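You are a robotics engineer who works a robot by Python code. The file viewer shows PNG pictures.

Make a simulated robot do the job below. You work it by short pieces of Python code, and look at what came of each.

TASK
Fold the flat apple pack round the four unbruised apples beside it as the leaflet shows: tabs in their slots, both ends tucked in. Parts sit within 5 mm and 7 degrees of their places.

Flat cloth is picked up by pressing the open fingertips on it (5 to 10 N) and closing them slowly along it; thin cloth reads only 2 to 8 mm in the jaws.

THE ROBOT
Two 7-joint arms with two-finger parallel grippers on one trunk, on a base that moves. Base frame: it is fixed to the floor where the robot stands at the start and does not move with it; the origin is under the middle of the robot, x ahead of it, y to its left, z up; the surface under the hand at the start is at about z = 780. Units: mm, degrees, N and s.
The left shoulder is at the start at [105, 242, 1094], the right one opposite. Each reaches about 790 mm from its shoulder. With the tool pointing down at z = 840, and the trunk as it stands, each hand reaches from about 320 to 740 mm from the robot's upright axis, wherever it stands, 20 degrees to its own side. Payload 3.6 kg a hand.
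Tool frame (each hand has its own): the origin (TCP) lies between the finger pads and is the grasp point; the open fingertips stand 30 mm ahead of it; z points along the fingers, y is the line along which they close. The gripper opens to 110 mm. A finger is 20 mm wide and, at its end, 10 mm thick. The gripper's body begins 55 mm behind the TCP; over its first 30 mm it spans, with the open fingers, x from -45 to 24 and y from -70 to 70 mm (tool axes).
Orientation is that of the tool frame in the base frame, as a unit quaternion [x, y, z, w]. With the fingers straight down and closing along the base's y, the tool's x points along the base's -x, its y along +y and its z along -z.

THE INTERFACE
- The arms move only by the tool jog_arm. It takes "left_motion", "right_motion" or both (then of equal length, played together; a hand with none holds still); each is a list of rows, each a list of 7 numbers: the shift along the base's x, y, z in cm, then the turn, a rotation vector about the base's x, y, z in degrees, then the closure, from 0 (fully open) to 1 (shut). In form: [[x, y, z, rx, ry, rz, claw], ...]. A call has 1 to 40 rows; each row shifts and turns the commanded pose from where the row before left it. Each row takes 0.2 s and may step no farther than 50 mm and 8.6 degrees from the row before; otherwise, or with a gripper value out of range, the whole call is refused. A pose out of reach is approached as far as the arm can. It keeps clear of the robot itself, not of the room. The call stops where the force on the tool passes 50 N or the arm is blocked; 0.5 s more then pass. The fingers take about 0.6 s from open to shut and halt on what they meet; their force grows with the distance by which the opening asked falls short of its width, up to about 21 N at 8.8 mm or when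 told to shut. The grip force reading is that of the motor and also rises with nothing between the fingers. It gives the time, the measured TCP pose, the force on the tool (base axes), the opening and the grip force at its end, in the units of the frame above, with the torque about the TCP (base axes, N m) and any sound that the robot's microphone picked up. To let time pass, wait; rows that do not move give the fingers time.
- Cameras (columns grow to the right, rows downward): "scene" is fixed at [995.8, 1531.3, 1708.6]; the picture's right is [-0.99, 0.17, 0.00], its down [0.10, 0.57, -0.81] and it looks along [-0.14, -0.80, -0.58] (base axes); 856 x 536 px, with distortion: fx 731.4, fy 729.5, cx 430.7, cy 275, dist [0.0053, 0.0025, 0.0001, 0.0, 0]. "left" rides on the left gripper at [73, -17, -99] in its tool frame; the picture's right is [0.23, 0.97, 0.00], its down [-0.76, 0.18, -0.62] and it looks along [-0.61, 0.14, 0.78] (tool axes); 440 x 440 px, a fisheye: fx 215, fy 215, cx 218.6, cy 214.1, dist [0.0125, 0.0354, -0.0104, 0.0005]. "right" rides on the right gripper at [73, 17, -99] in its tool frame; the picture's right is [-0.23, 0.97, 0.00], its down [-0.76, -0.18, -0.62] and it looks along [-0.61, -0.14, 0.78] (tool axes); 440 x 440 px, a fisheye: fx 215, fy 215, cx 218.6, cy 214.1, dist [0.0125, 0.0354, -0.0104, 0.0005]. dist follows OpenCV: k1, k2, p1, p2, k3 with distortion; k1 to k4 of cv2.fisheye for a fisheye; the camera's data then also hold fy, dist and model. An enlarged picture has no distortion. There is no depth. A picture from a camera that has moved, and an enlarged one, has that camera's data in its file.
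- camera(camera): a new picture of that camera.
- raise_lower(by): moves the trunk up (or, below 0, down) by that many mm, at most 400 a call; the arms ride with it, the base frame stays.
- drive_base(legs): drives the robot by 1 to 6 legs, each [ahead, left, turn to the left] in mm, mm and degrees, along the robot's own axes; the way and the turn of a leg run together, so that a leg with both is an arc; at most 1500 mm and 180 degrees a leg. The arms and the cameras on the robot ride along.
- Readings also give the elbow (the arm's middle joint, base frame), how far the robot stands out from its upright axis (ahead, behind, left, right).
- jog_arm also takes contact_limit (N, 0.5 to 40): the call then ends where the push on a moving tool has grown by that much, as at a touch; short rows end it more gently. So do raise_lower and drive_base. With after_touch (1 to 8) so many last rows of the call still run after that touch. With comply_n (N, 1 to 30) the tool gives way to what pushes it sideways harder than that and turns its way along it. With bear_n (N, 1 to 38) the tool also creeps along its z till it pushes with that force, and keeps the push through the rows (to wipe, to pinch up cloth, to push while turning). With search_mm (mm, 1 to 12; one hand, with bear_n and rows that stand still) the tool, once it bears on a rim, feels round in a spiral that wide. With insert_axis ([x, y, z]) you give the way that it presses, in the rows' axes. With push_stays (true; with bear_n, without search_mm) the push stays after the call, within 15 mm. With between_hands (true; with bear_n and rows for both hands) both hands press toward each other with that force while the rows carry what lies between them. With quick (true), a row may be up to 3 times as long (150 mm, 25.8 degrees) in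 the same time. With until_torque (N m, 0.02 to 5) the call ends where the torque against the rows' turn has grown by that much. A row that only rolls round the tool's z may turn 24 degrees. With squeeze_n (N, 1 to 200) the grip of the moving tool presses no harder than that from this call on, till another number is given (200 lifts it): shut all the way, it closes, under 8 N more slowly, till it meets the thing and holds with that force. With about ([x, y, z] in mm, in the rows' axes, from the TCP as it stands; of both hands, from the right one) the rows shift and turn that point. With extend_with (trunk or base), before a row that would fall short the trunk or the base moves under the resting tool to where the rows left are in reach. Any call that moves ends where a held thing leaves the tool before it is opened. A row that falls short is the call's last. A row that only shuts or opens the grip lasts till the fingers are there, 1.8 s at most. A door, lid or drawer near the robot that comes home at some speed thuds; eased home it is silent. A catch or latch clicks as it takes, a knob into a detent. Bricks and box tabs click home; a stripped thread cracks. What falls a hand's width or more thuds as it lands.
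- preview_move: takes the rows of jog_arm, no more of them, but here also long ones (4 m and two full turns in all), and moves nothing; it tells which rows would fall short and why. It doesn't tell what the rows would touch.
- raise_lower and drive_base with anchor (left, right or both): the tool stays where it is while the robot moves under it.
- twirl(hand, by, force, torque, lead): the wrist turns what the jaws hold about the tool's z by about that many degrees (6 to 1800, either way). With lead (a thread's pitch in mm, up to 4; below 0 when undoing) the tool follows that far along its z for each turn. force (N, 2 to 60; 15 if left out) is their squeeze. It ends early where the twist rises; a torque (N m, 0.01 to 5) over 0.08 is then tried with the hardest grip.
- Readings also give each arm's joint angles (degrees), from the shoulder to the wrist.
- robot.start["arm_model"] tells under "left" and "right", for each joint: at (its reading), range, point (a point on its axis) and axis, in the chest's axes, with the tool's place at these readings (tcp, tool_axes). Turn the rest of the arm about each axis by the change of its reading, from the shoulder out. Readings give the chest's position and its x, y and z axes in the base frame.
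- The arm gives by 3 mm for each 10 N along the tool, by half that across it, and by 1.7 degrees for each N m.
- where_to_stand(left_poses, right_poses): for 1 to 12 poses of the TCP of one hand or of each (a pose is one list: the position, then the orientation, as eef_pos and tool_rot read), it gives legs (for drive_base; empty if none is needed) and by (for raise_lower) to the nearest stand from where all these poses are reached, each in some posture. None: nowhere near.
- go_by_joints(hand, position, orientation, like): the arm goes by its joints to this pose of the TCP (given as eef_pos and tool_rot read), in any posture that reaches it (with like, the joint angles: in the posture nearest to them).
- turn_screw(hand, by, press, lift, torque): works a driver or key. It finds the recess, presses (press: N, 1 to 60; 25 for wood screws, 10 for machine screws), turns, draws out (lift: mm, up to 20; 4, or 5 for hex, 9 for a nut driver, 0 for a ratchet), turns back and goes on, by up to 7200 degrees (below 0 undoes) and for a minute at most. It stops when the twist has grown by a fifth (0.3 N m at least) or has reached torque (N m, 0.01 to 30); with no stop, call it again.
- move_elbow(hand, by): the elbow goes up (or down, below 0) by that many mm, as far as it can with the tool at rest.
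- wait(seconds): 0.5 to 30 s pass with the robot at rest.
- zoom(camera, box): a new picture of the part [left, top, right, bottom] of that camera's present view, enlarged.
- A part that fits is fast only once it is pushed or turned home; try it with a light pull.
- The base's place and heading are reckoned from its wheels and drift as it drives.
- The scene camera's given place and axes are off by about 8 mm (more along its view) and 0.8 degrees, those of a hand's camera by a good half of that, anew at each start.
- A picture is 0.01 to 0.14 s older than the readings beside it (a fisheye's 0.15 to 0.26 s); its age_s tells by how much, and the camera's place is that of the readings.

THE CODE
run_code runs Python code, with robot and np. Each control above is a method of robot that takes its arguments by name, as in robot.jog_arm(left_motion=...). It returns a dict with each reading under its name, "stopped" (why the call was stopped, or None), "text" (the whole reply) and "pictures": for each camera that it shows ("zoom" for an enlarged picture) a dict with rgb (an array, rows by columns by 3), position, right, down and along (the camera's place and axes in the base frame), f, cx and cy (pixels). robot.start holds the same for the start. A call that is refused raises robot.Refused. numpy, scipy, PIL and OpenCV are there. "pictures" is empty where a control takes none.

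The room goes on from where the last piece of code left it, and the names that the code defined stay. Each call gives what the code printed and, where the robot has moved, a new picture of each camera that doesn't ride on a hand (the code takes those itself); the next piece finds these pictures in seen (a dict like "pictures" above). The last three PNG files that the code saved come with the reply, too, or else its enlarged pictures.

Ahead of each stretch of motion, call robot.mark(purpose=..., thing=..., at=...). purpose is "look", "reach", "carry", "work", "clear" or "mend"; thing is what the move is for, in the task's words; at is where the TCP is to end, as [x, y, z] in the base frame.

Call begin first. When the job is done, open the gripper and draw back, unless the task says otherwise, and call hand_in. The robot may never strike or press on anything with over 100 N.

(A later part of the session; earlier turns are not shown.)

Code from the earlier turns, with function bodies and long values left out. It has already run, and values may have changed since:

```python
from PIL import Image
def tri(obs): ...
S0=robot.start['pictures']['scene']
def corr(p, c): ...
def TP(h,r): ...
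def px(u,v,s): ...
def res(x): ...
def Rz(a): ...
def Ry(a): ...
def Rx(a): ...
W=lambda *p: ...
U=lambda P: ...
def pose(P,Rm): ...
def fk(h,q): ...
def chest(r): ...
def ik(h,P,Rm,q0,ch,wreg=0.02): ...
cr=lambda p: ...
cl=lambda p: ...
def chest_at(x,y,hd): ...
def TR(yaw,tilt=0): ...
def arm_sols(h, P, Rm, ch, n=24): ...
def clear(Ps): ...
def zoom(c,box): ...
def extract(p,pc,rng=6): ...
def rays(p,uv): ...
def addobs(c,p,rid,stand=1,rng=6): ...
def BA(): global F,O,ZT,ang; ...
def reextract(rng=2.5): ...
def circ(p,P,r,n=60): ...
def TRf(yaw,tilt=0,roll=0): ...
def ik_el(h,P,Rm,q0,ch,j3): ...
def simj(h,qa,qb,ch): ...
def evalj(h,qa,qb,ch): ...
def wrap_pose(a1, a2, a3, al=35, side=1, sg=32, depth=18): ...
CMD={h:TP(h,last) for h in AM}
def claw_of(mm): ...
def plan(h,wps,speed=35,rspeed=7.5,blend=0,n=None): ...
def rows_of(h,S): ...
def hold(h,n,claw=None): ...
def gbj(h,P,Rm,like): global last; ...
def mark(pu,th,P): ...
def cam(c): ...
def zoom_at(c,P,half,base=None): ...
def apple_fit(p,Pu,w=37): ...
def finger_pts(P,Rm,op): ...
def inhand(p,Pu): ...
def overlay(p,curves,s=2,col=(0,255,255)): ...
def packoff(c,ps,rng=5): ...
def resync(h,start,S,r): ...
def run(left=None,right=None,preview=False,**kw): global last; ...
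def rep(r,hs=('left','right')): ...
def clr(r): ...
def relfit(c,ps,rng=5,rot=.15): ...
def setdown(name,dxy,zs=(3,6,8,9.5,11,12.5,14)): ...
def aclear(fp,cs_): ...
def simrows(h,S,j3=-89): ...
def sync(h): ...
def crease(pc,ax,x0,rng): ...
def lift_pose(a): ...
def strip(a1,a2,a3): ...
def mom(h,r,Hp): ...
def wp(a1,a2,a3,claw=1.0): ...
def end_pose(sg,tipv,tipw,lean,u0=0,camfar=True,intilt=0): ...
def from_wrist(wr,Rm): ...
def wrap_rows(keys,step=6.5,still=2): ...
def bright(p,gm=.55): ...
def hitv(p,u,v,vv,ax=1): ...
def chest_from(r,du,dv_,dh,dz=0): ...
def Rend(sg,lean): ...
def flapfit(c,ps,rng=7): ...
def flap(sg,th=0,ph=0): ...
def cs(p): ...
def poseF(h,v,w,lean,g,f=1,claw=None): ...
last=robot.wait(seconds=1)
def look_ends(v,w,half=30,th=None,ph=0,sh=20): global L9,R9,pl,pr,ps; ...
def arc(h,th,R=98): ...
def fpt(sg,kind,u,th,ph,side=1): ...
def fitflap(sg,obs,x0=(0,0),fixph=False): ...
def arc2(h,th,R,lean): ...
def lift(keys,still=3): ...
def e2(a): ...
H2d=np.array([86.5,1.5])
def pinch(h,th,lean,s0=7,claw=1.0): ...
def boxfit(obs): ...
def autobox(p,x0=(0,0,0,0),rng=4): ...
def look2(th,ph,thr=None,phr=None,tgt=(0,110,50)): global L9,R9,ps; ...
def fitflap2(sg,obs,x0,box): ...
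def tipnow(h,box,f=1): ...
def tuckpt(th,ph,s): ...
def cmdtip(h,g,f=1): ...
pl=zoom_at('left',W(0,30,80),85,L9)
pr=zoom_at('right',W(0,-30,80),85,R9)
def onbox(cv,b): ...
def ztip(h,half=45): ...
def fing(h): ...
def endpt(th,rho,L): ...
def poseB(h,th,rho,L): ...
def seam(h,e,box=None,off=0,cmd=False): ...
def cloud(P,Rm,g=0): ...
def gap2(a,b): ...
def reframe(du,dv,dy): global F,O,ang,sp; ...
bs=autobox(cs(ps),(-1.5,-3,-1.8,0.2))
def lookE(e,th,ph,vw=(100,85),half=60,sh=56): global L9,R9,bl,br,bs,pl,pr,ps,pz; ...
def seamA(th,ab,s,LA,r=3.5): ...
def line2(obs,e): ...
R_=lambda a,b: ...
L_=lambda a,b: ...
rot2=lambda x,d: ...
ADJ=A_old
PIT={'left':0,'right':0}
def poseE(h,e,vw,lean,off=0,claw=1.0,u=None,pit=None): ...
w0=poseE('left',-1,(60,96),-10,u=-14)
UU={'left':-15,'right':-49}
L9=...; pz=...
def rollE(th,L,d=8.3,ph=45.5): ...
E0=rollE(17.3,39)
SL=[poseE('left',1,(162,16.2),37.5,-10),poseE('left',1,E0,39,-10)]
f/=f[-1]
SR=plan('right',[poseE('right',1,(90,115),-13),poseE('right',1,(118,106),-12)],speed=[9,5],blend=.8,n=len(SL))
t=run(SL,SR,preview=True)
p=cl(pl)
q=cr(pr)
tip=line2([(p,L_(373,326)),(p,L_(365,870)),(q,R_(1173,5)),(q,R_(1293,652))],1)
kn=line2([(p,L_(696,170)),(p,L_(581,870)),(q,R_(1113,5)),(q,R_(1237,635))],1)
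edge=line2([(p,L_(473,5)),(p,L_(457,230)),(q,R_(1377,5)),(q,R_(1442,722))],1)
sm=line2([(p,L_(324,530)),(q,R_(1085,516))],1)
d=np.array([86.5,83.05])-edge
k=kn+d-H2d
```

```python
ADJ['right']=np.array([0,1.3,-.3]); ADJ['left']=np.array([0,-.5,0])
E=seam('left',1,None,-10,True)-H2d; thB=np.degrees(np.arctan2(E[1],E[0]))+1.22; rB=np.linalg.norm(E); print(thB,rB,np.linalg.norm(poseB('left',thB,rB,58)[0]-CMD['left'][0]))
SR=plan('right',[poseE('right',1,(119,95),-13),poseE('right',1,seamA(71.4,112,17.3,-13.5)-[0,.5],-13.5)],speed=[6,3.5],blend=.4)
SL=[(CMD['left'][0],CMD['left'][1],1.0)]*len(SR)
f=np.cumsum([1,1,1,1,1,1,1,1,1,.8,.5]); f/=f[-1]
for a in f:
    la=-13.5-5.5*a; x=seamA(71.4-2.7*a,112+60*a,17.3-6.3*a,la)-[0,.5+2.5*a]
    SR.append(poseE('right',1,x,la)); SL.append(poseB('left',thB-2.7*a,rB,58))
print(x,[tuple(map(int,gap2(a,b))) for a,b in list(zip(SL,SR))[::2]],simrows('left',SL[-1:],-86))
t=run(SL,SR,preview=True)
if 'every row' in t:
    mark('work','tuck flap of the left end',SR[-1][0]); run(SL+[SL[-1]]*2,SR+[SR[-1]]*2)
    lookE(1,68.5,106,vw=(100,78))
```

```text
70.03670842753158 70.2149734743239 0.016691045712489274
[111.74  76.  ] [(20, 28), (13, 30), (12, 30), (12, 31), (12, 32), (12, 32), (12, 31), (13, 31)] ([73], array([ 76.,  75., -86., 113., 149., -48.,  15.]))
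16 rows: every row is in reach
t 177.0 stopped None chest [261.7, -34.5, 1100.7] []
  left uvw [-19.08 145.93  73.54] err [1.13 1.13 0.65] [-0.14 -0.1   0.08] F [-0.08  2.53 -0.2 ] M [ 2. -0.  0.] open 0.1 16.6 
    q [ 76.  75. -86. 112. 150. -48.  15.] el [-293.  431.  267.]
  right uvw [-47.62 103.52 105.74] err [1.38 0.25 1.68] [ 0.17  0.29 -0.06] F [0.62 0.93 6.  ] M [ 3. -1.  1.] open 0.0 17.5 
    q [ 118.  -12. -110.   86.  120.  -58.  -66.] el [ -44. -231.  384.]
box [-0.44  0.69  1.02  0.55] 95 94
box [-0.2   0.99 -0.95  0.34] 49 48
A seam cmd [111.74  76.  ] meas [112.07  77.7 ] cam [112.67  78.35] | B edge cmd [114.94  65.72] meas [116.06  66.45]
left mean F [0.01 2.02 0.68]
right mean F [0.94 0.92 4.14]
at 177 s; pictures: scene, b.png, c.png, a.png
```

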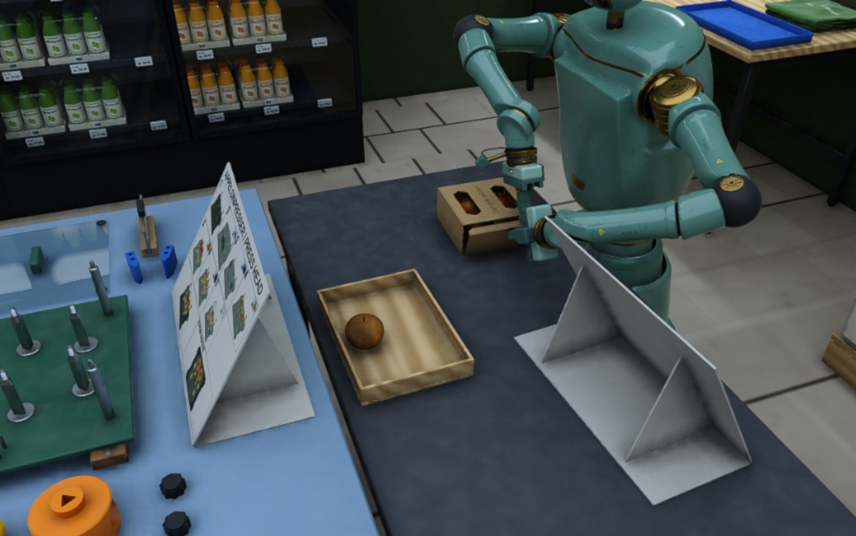

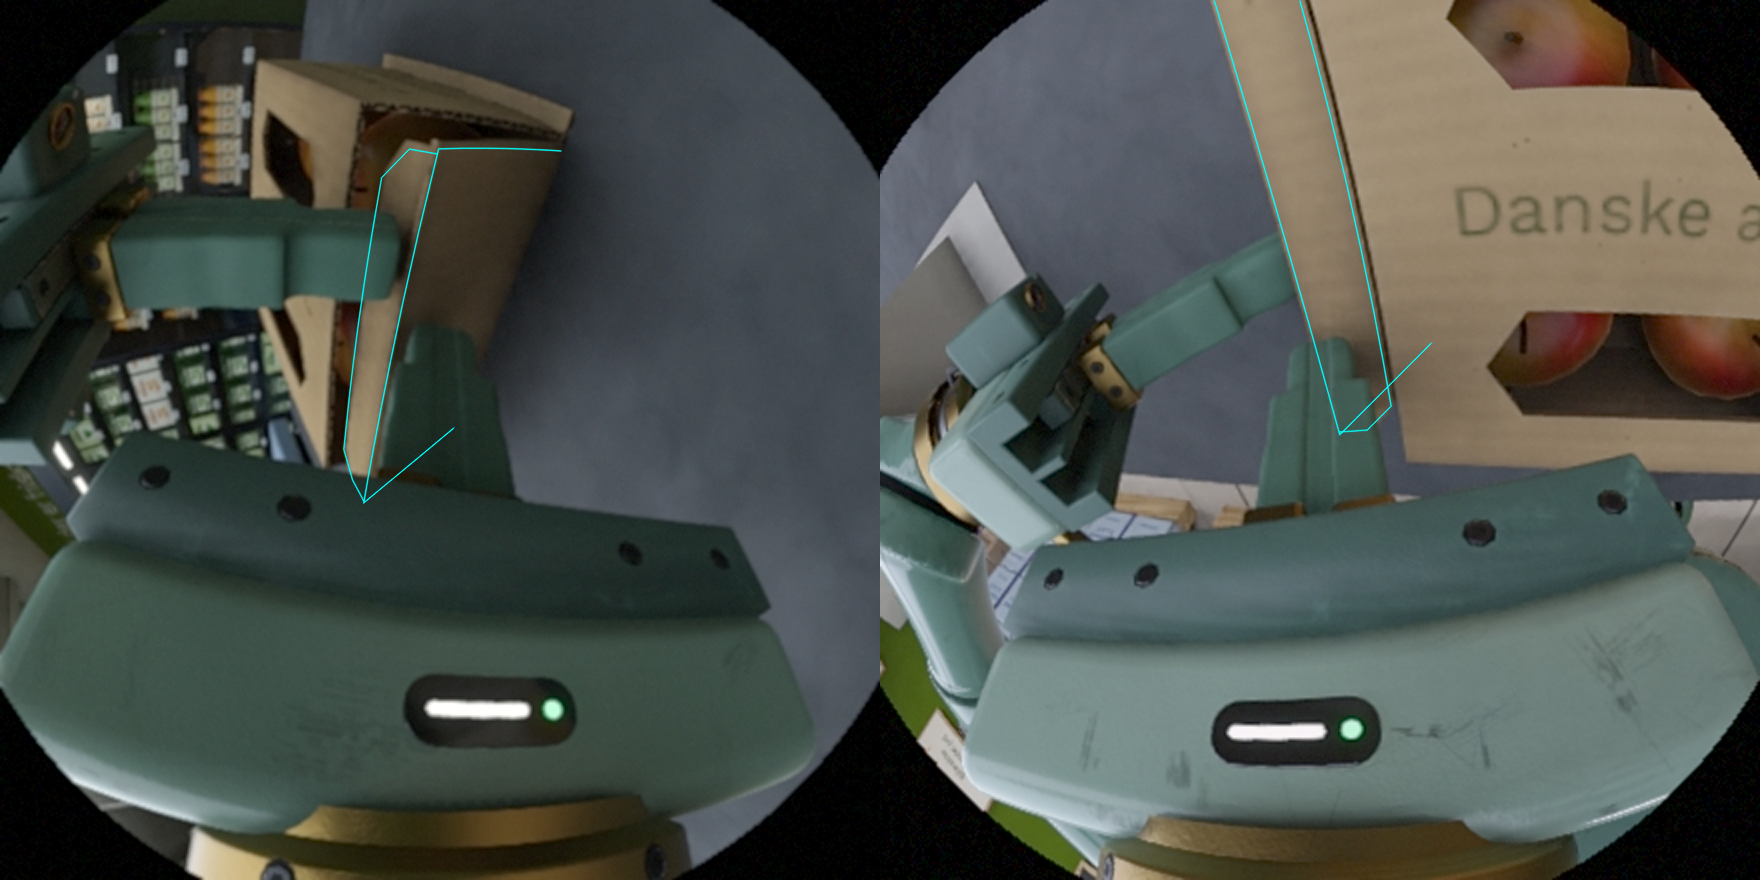

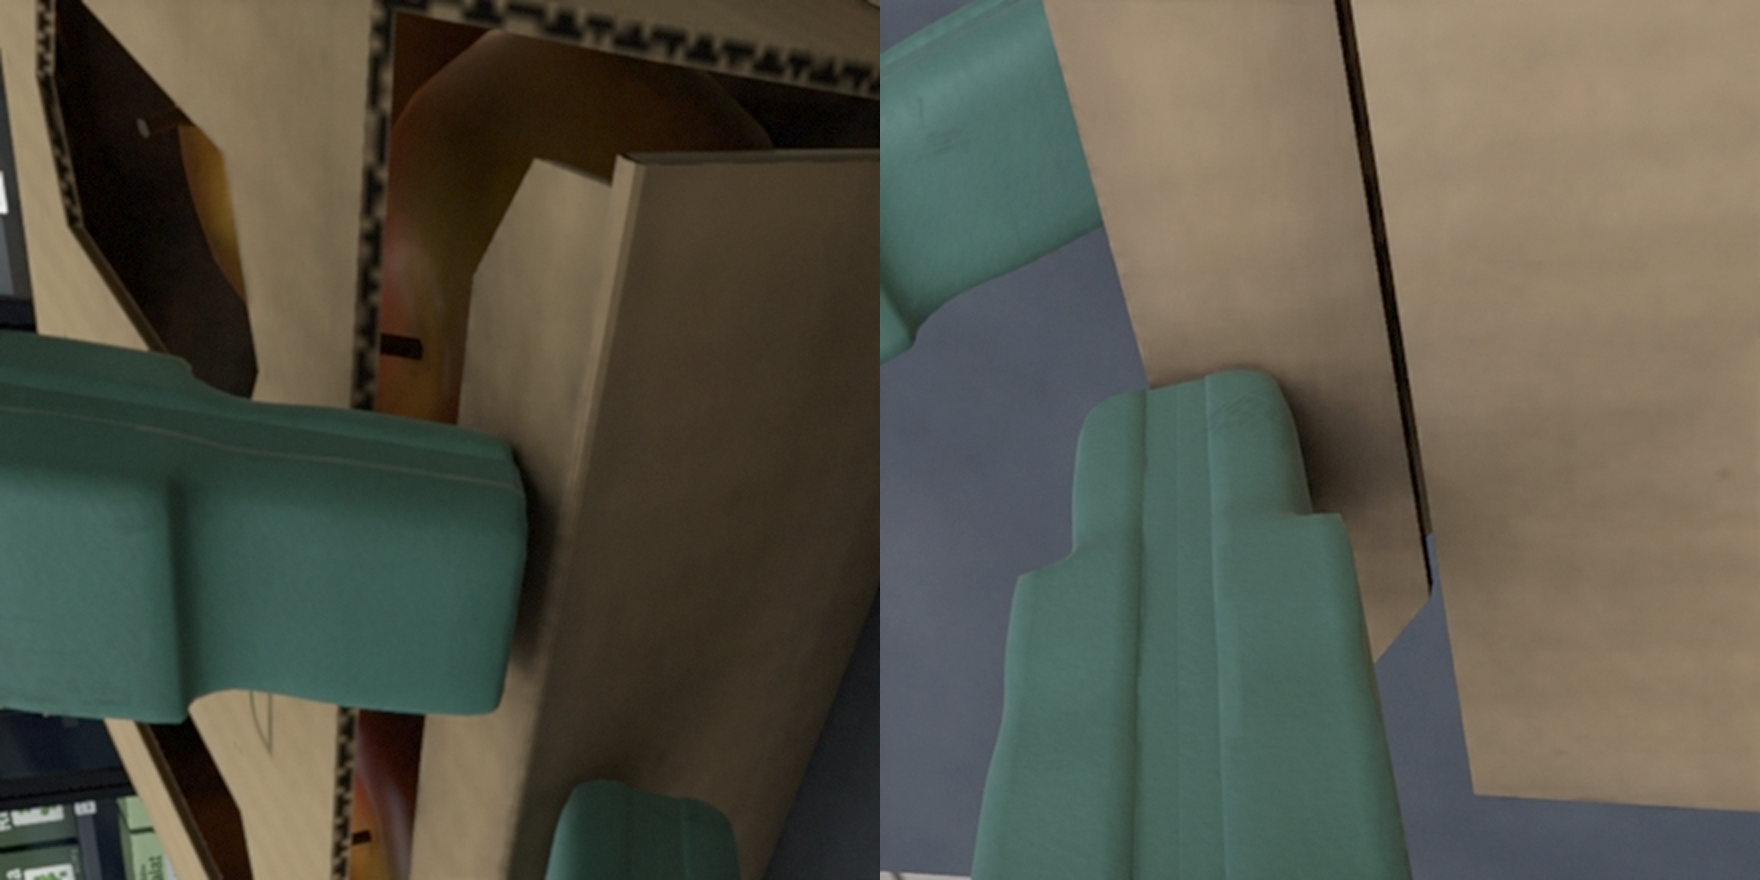

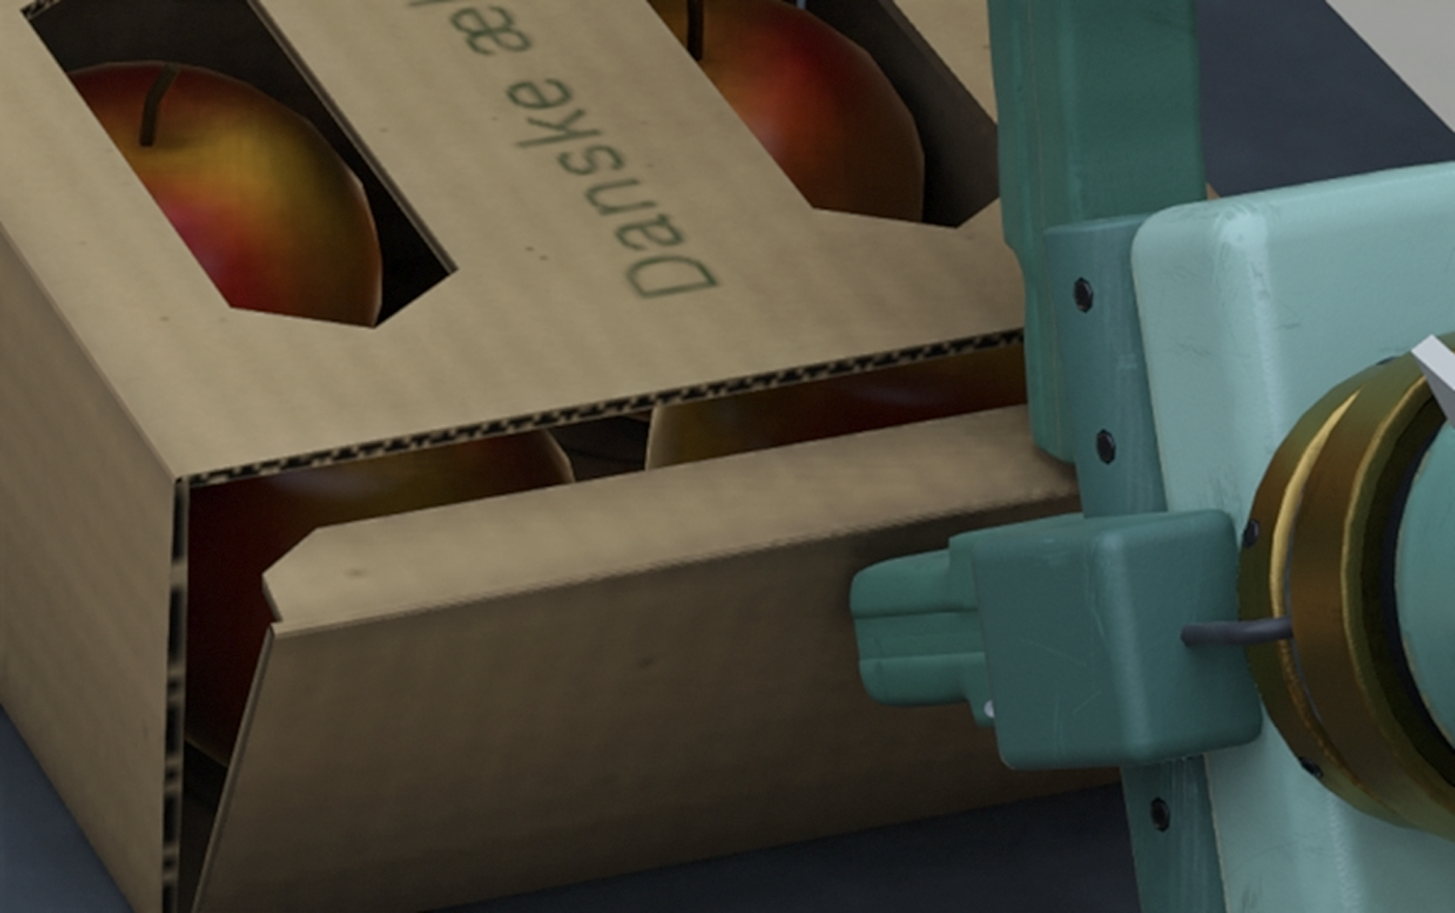

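```python
p=cl(pl); q=cr(pr)
tip=line2([(p,L_(473,277)),(p,L_(411,875)),(q,R_(1336,5)),(q,R_(1427,595))],1)
kn=line2([(p,L_(636,166)),(p,L_(521,875)),(q,R_(1046,5)),(q,R_(1149,384))],1)
edge=line2([(p,L_(371,5)),(p,L_(331,875)),(q,R_(1350,5)),(q,R_(1475,795))],1)
sm=line2([(p,L_(519,476)),(q,R_(1176,385))],1)
d=np.array([86.5,83.05])-edge; print('edge',edge,'tip',tip+d,'kn',kn+d,'seam',sm+d,'meas',seam('right',1))
k=kn+d-H2d; print('th',np.degrees(np.arctan2(k[1],k[0]))+1.1,np.linalg.norm(k))
for dd in (8,8.5,9): print(dd,rot2(tip+d,dd),rot2(sm+d,dd))
```

```text
edge [85.83 85.76] tip [90.78 73.15] kn [115.78  72.53] seam [110.84  76.86] meas [112.07  77.7 ]
th 68.69636708846609 76.83326696030862
8 [80.77 73.05] [100.11  79.52]
8.5 [80.14 73.  ] [99.43 79.63]
9 [79.52 72.94] [98.75 79.74]
at 177 s; pictures: none, as the robot has not moved
```

```python
A0=seam('right',1,cmd=True); E=seam('left',1,None,-10,True)-H2d; thB=np.degrees(np.arctan2(E[1],E[0]))+1.22; rB=np.linalg.norm(E)
f=np.cumsum([.5,1,1,1,.5]); f/=f[-1]
SR=[poseE('right',1,rot2(A0,7.8*a)+[0,1.0*a],-19+1*a) for a in f]; SL=[poseB('left',thB+8.1*a,rB,58+1.5*a) for a in f]
print(gap2(SL[-1],SR[-1]))
mark('work','tuck flap of the left end',SR[-1][0]); run(SL+[SL[-1]]*2,SR+[SR[-1]]*2)
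lookE(1,76.5,106,vw=(92,80))
```

```text
(np.float64(13.9), np.float64(32.6))
t 178.6 stopped None chest [261.8, -34.5, 1100.6] []
  left uvw [-19.54 136.91  76.44] err [0.67 1.26 0.96] [ 0.18 -0.06  0.12] F [ 2.64  4.1  -1.7 ] M [11. -3.  7.] open 0.1 16.5 
    q [ 76.  74. -86. 113. 150. -47.  14.] el [-286.  433.  266.]
  right uvw [-48.19  94.42 109.24] err [0.81 0.99 1.28] [ 0.01  0.47 -0.05] F [-1.83 -1.68  3.3 ] M [-8.  4. -2.] open 0.0 16.9 
    q [ 119.  -11. -110.   87.  121.  -59.  -66.] el [ -43. -242.  386.]
box [-0.43  0.52  1.    0.55] 95 93
box [-0.47  0.9  -1.27  0.4 ] 45 44
A seam cmd [101.4   79.73] meas [102.39  81.01] cam [103.12  81.98] | B edge cmd [105.62  69.1 ] meas [106.91  69.97]
left mean F [ 2.42  3.73 -1.66]
right mean F [-2.69 -2.06  3.03]
at 179 s; pictures: scene, b.png, c.png, a.png
```

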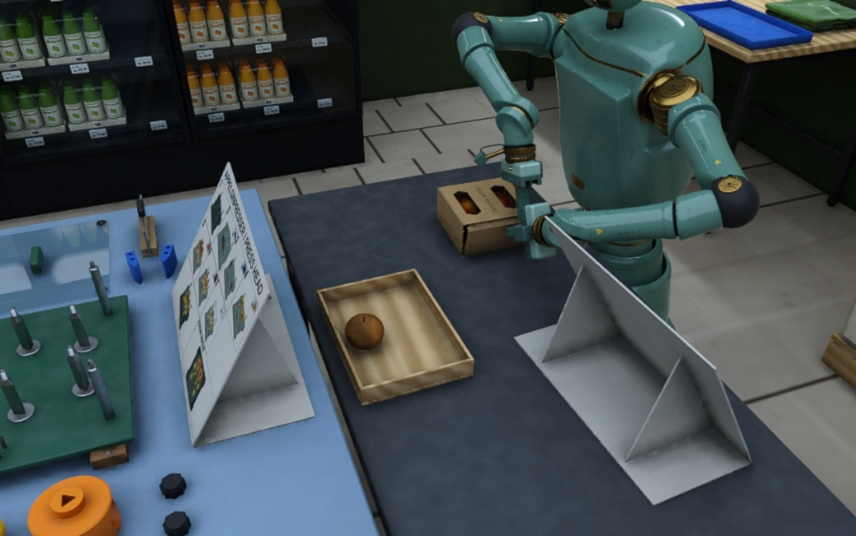

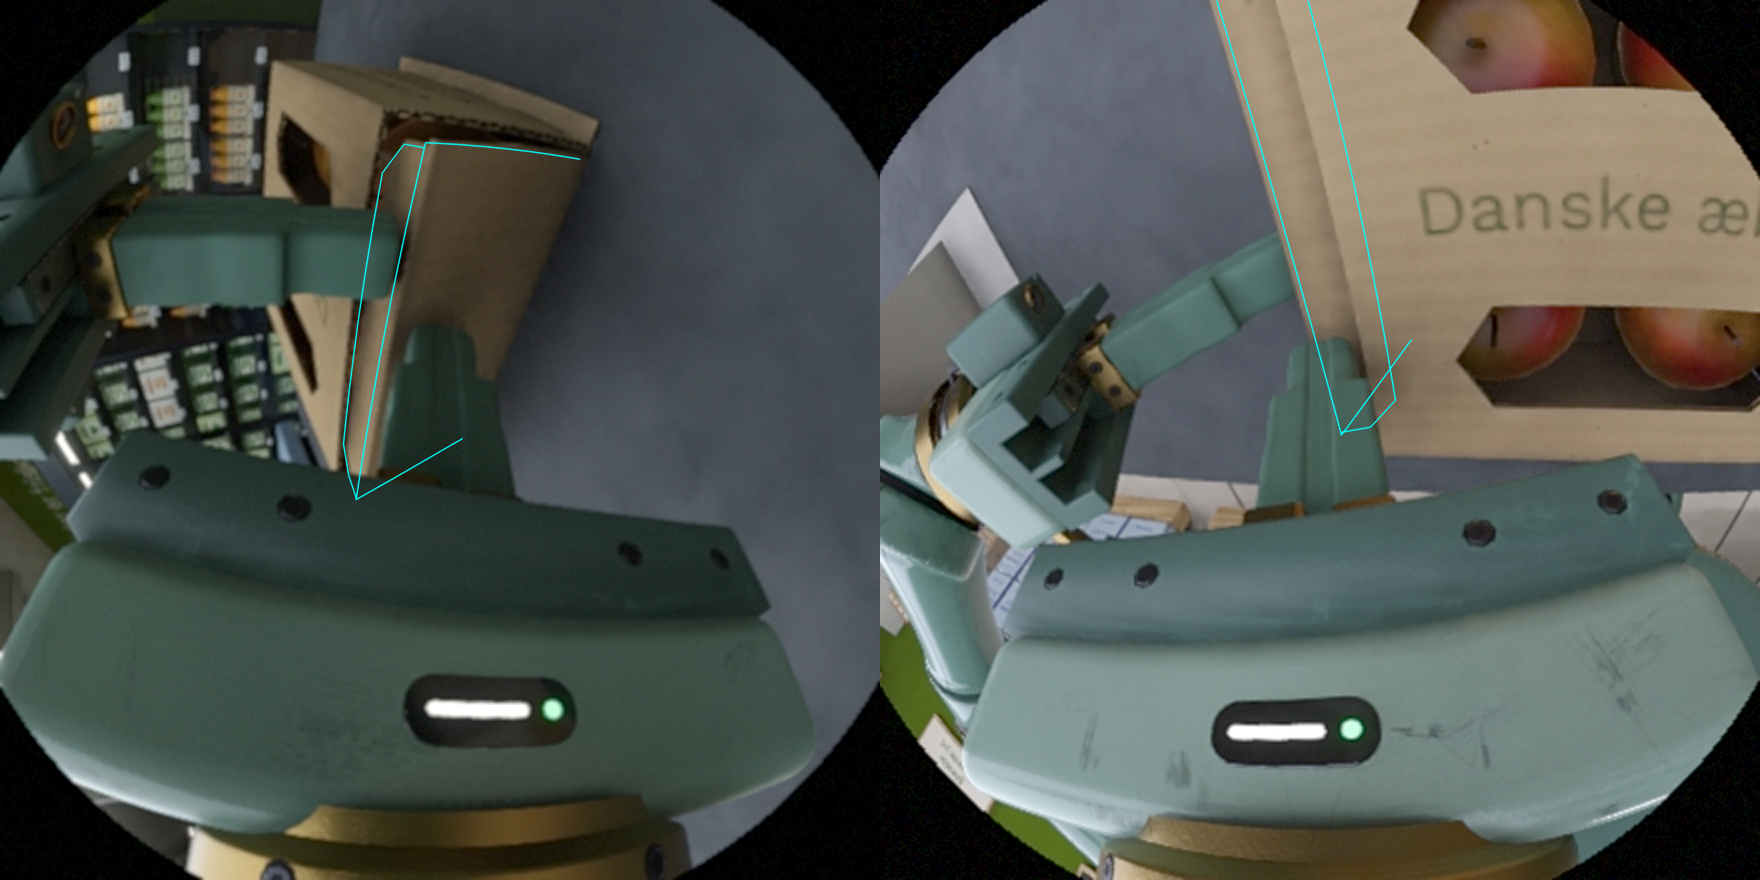

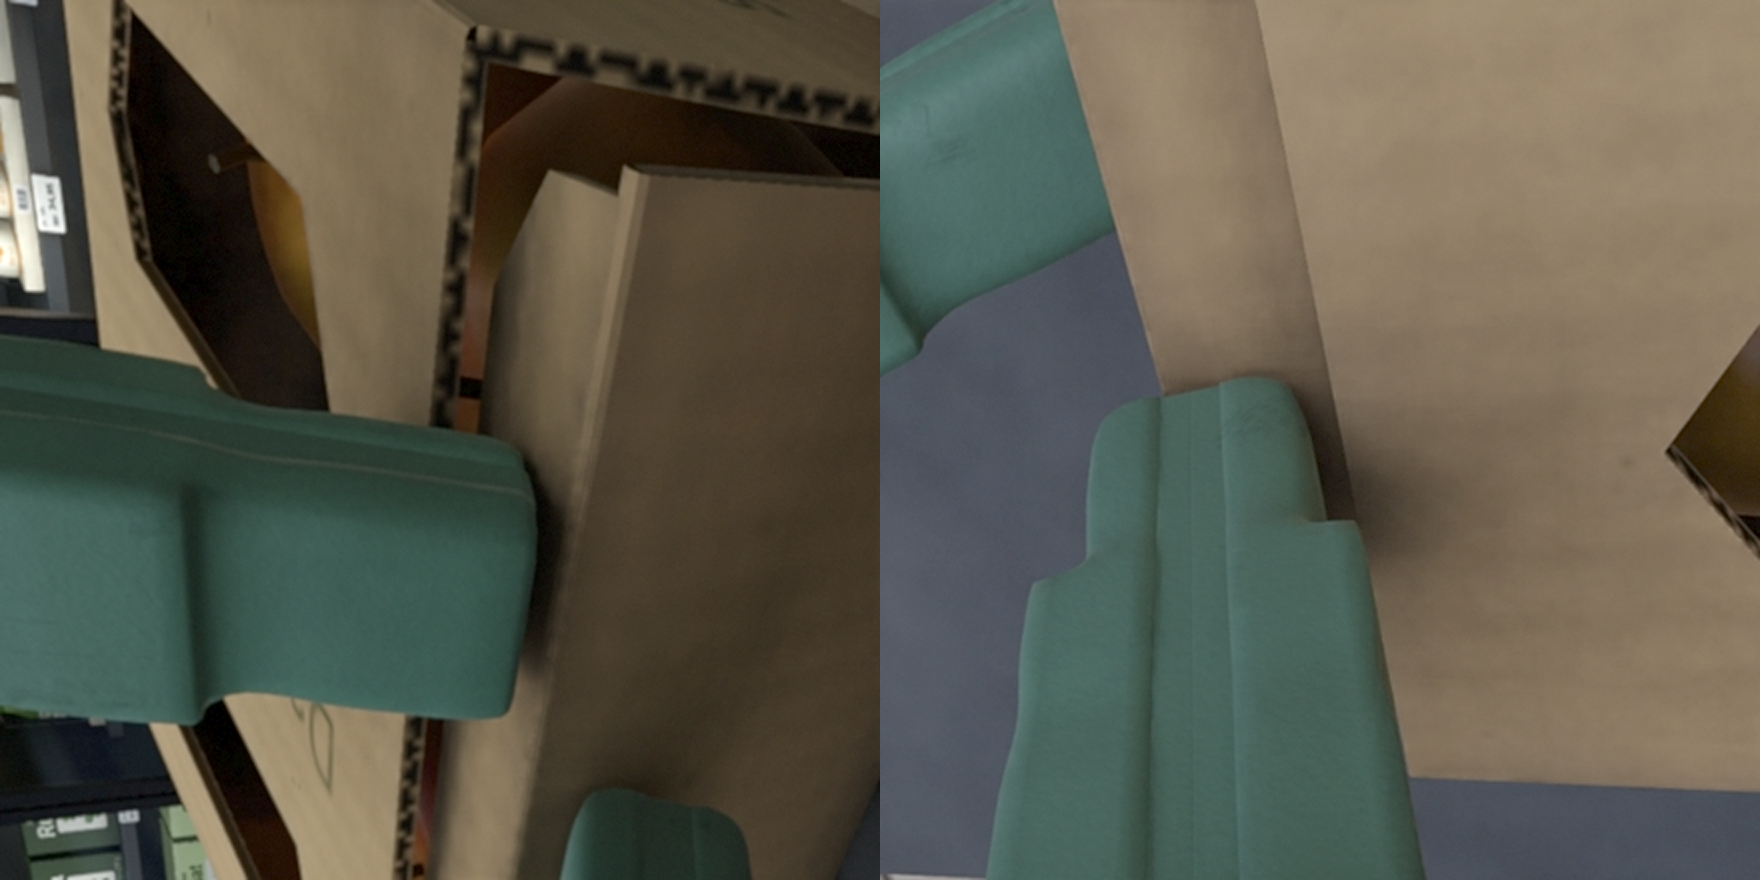

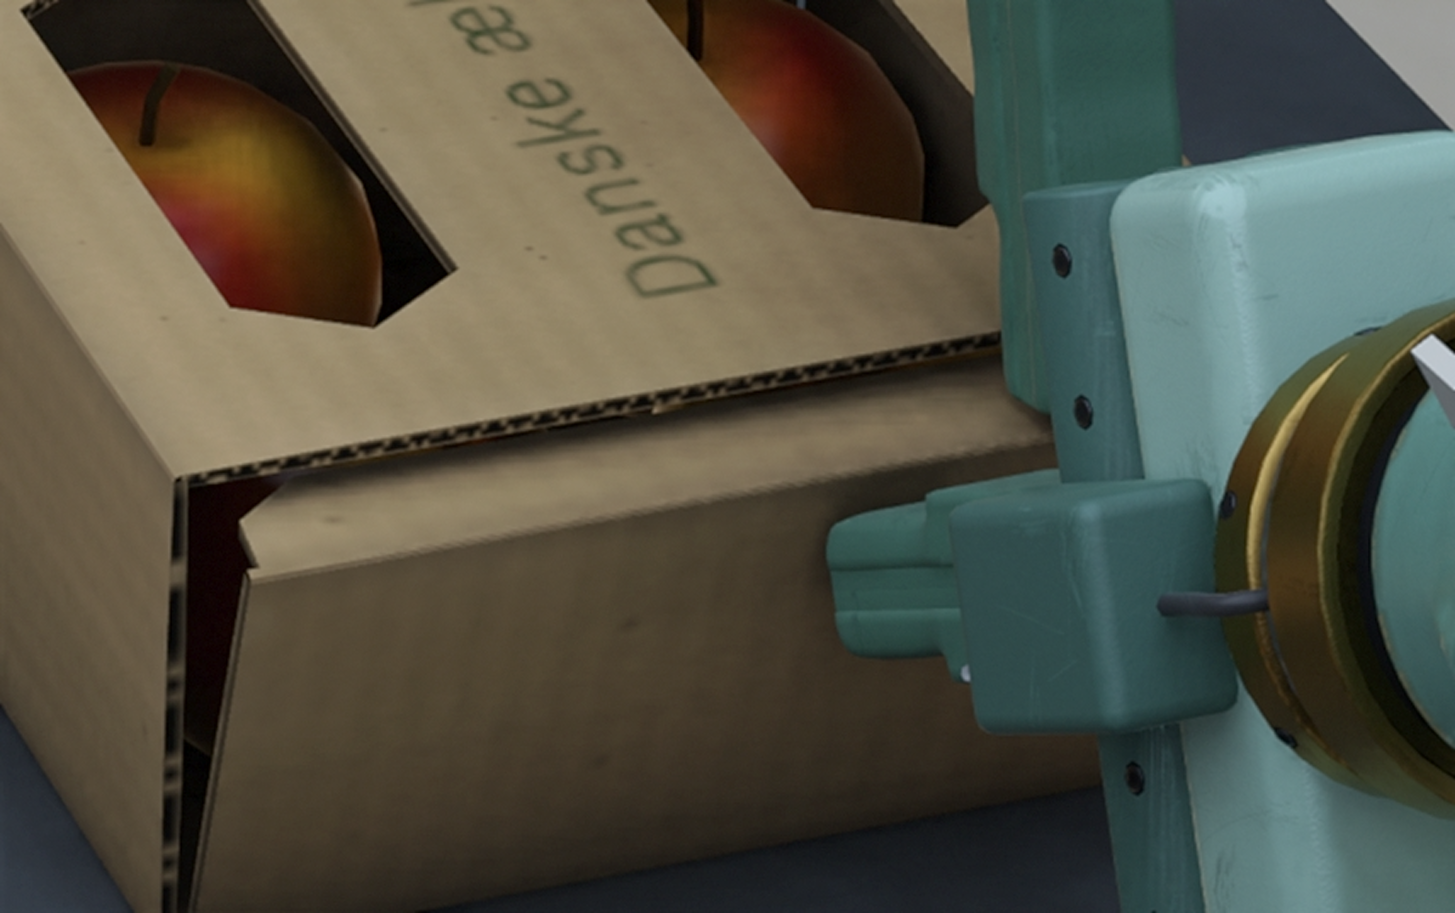

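```python
SR=plan('right',[poseE('right',1,(102,93),-18),poseE('right',1,(85,98),-17,u=-32),poseE('right',1,(64,93),-15,u=-14),poseE('right',1,(63,83.3),-15,u=-14)],speed=[8,18,18,4],blend=.4); UU['right']=-14
print([tuple(map(int,gap2(a,CMD['left']))) for a in SR])
mark('reach','top of the apple pack, to hold it',SR[-1][0]); run(right=SR+[SR[-1]]); print(seam('right',1))
fz=last['right_ft_force'][2]
if 2<fz<14:
    E=seam('left',1,None,-10,True)-H2d; thB=np.degrees(np.arctan2(E[1],E[0]))+1.22; rB=np.linalg.norm(E); print(thB,rB)
    f=np.cumsum([.6,1,1,1,1,.8,.5]); f/=f[-1]
    SL=[poseB('left',thB+(90-thB)*a,rB,59.5) for a in f]
    mark('work','left end of the apple pack',SL[-1][0]); run(SL+[SL[-1]]*2)
lookE(1,90,90,vw=(88,80))
```

```text
[(13, 35), (16, 42), (24, 50), (33, 57), (38, 62), (37, 61), (35, 59), (34, 58)]
t 180.5 stopped None chest [261.7, -36.2, 1098.9] []
  right uvw [-13.28  56.96 113.64] err [0.72 0.43 1.66] [ 0.25  0.66 -0.18] F [-1.72 -1.59  7.3 ] M [-0.  4.  0.] open 0.0 16.3 
    q [ 119.   -5. -110.   87.  125.  -64.  -71.] el [ -33. -267.  390.]
[63.55 85.  ]
75.42934438128516 70.24701061255212
t 182.5 stopped None chest [261.9, -36.0, 1098.7] []
  left uvw [-18.41 120.54  79.04] err [1.8  2.5  0.91] [ 0.18 -0.06  0.12] F [ 0.57  3.66 -2.8 ] M [11. -1.  5.] open 0.1 16.7 
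    q [ 77.  73. -86. 115. 146. -44.  18.] el [-282.  435.  263.]
box [-1.09 -2.77 -0.4   0.66] 94 82
box [-1.14 -1.46 -1.16  0.74] 63 60
A seam cmd [63.  83.3] meas [63.54 84.8 ] cam [66.46 85.66] | B edge cmd [88.   71.75] meas [90.54 72.57]
left mean F [ 0.38  4.01 -3.  ]
right mean F [-1.34 -1.51  7.12]
at 183 s; pictures: scene, b.png, c.png, a.png
```

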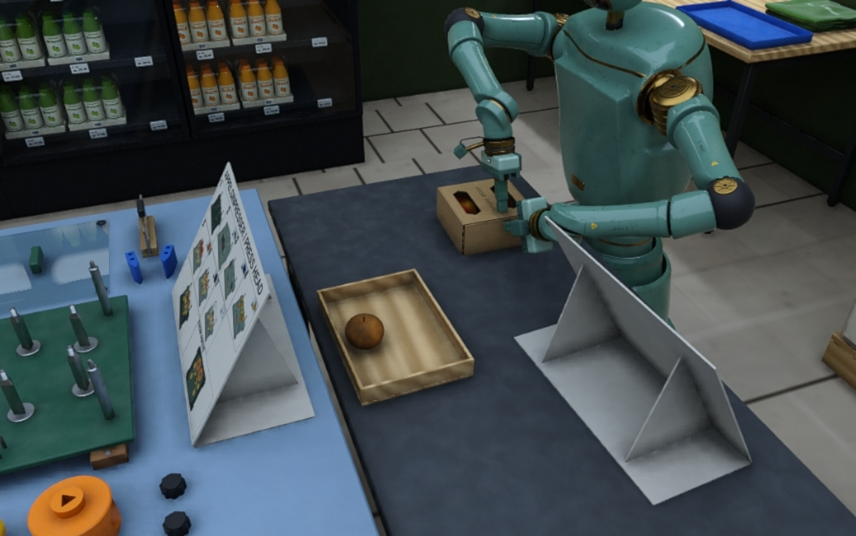

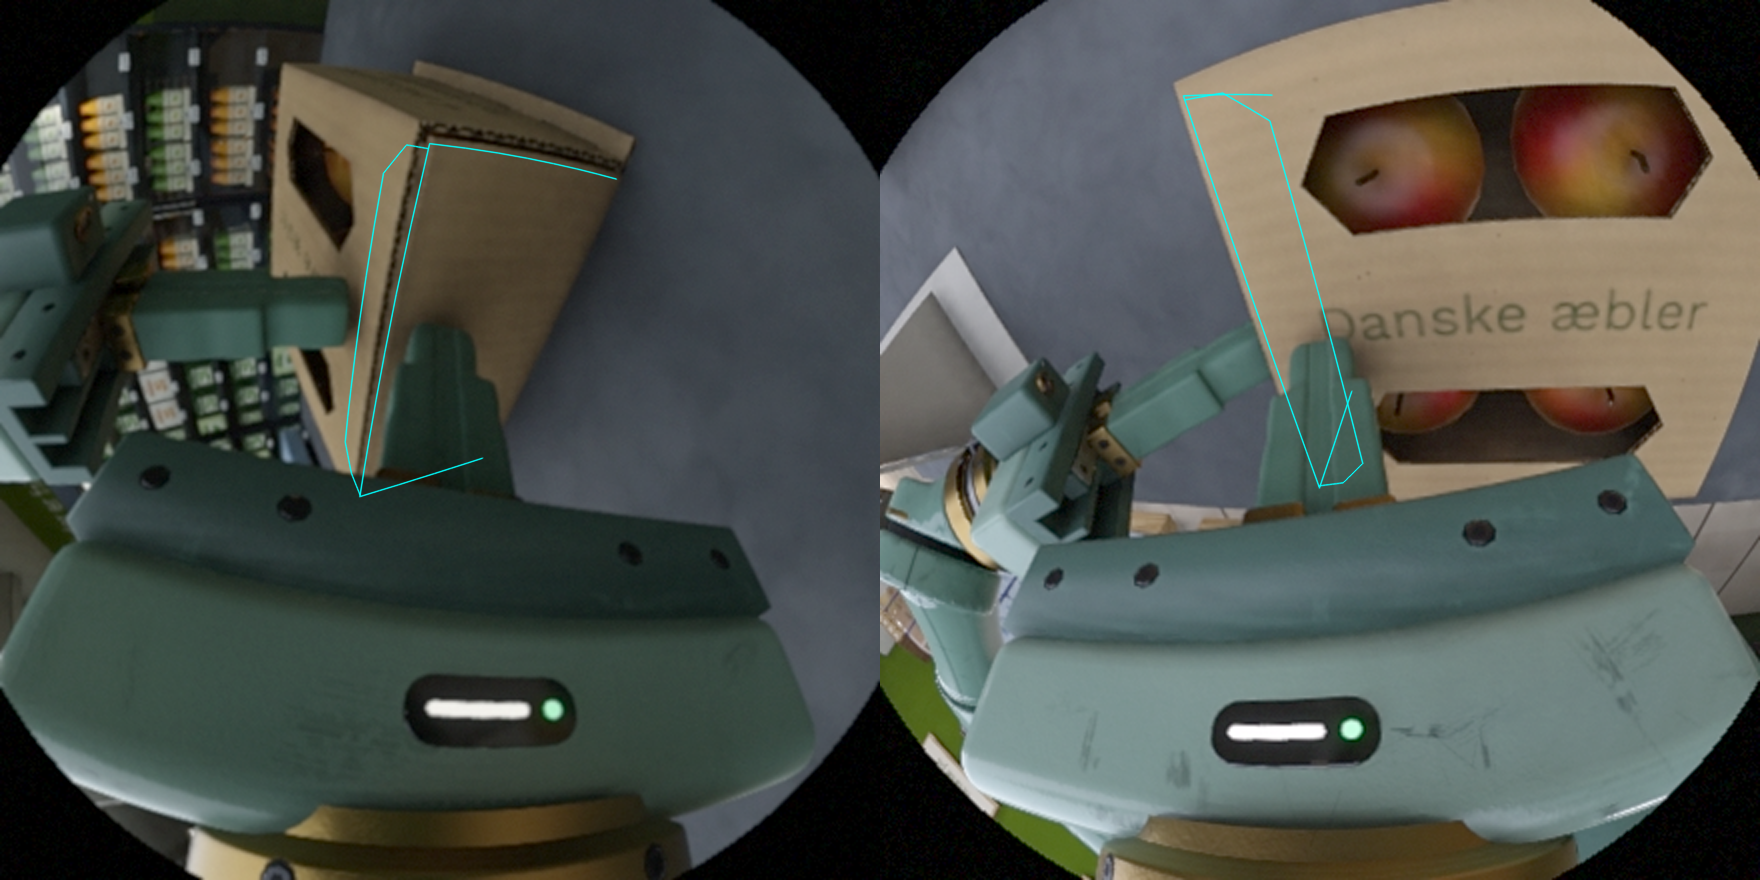

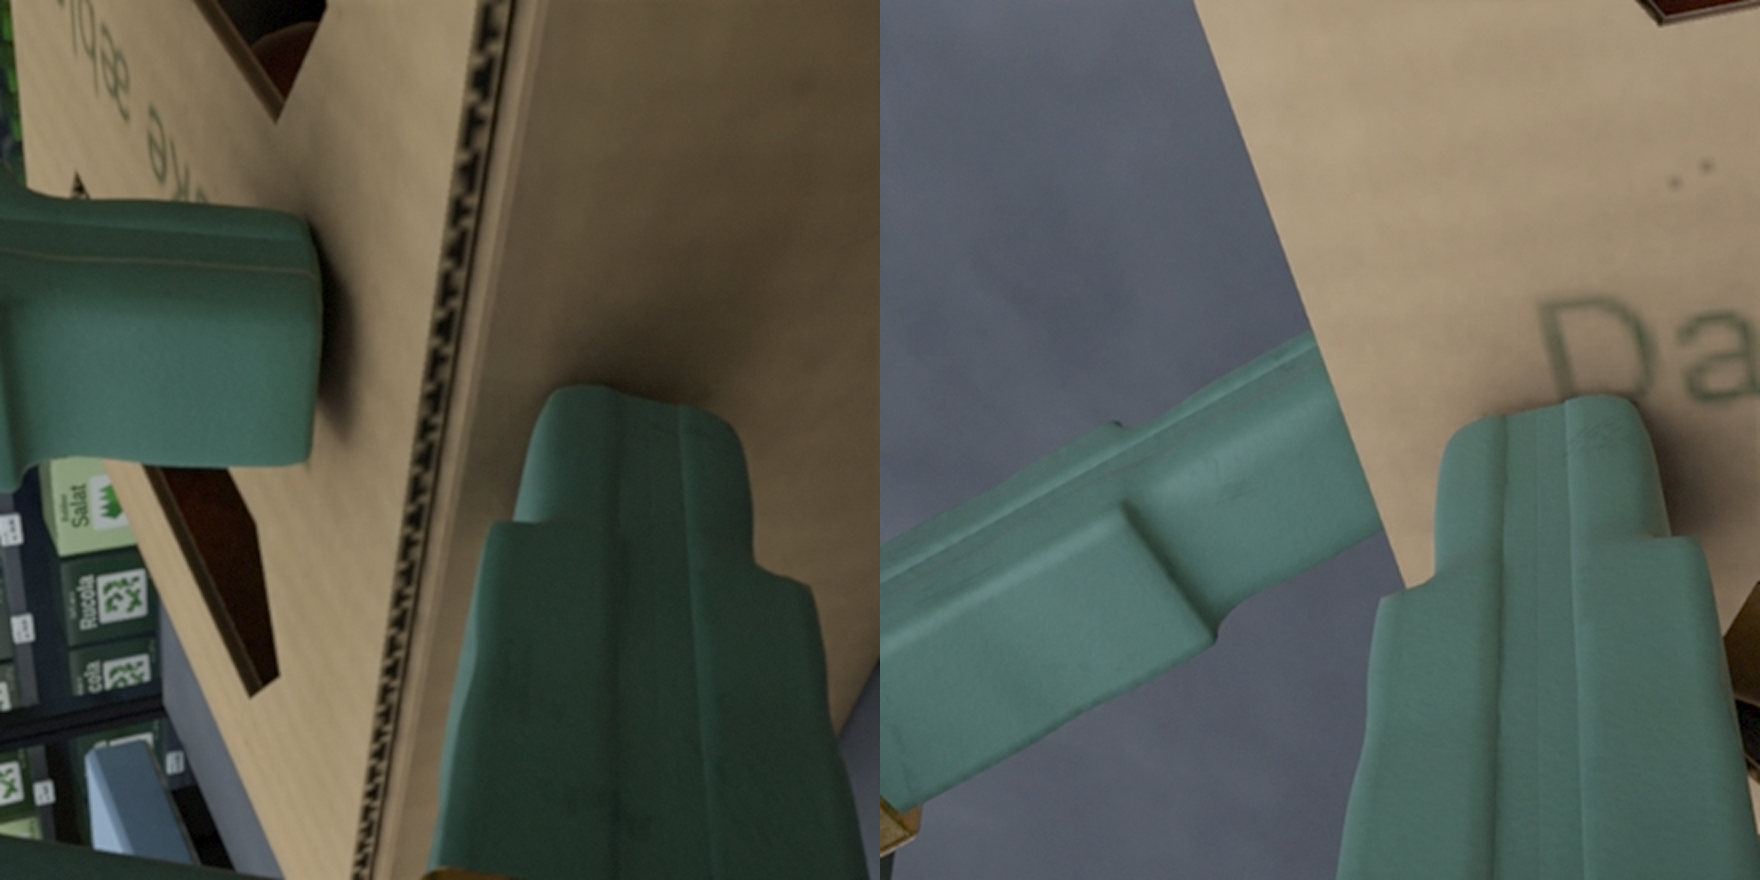

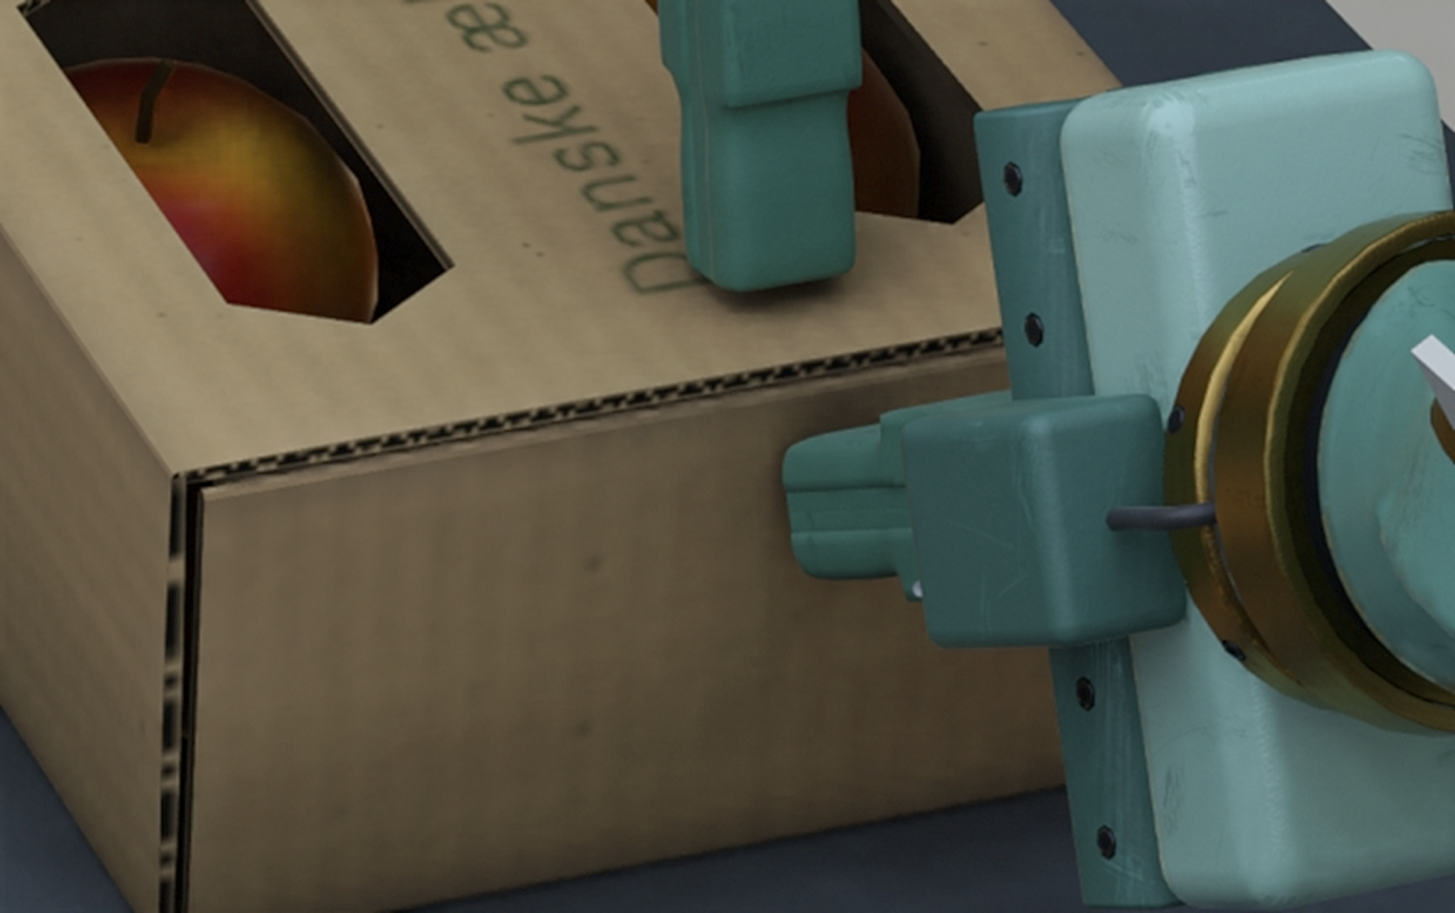

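```python
SL=[poseB('left',91.1,rB,59.5),poseB('left',91.9,rB,59.5)]
mark('work','left end of the apple pack',SL[-1][0]); run(SL+[SL[-1]]); print(seam('left',1,None,-10))
SL=plan('left',[poseE('left',1,(100,74),57,-10)],speed=5.5)
mark('clear','left end of the apple pack',SL[-1][0]); run(SL+[SL[-1]]*2)
lookE(1,90,90,vw=(88,80))
```

```text
t 183.3 stopped None chest [261.9, -36.0, 1098.7] []
  left uvw [-19.85 115.68  78.44] err [ 0.36 -0.02  0.3 ] [ 0.18 -0.06  0.12] F [ 1.43  4.86 -3.5 ] M [11. -1. -1.] open 0.1 16.7 
    q [ 77.  73. -86. 115. 146. -44.  18.] el [-281.  431.  264.]
[85.68 71.97]
t 184.6 stopped None chest [261.8, -36.4, 1098.7] []
  left uvw [-19.69 127.86  82.54] err [ 0.52 -1.87  0.84] [-0.31 -0.09  0.1 ] F [-0.36 -0.46  0.  ] M [-1. -1. -1.] open 0.1 16.4 
    q [ 78.  74. -86. 115. 145. -46.  20.] el [-286.  434.  269.]
box [-1.   -2.59 -0.31  0.63] 95 83
box [-1.06 -1.43 -1.14  0.67] 66 62
A seam cmd [63.  83.3] meas [63.48 84.91] cam [66.35 85.75] | B edge cmd [100.  74.] meas [98.1  75.01]
left mean F [-0.05  0.31  0.09]
right mean F [-0.5  -0.47  7.08]
at 185 s; pictures: scene, b.png, c.png, a.png
```

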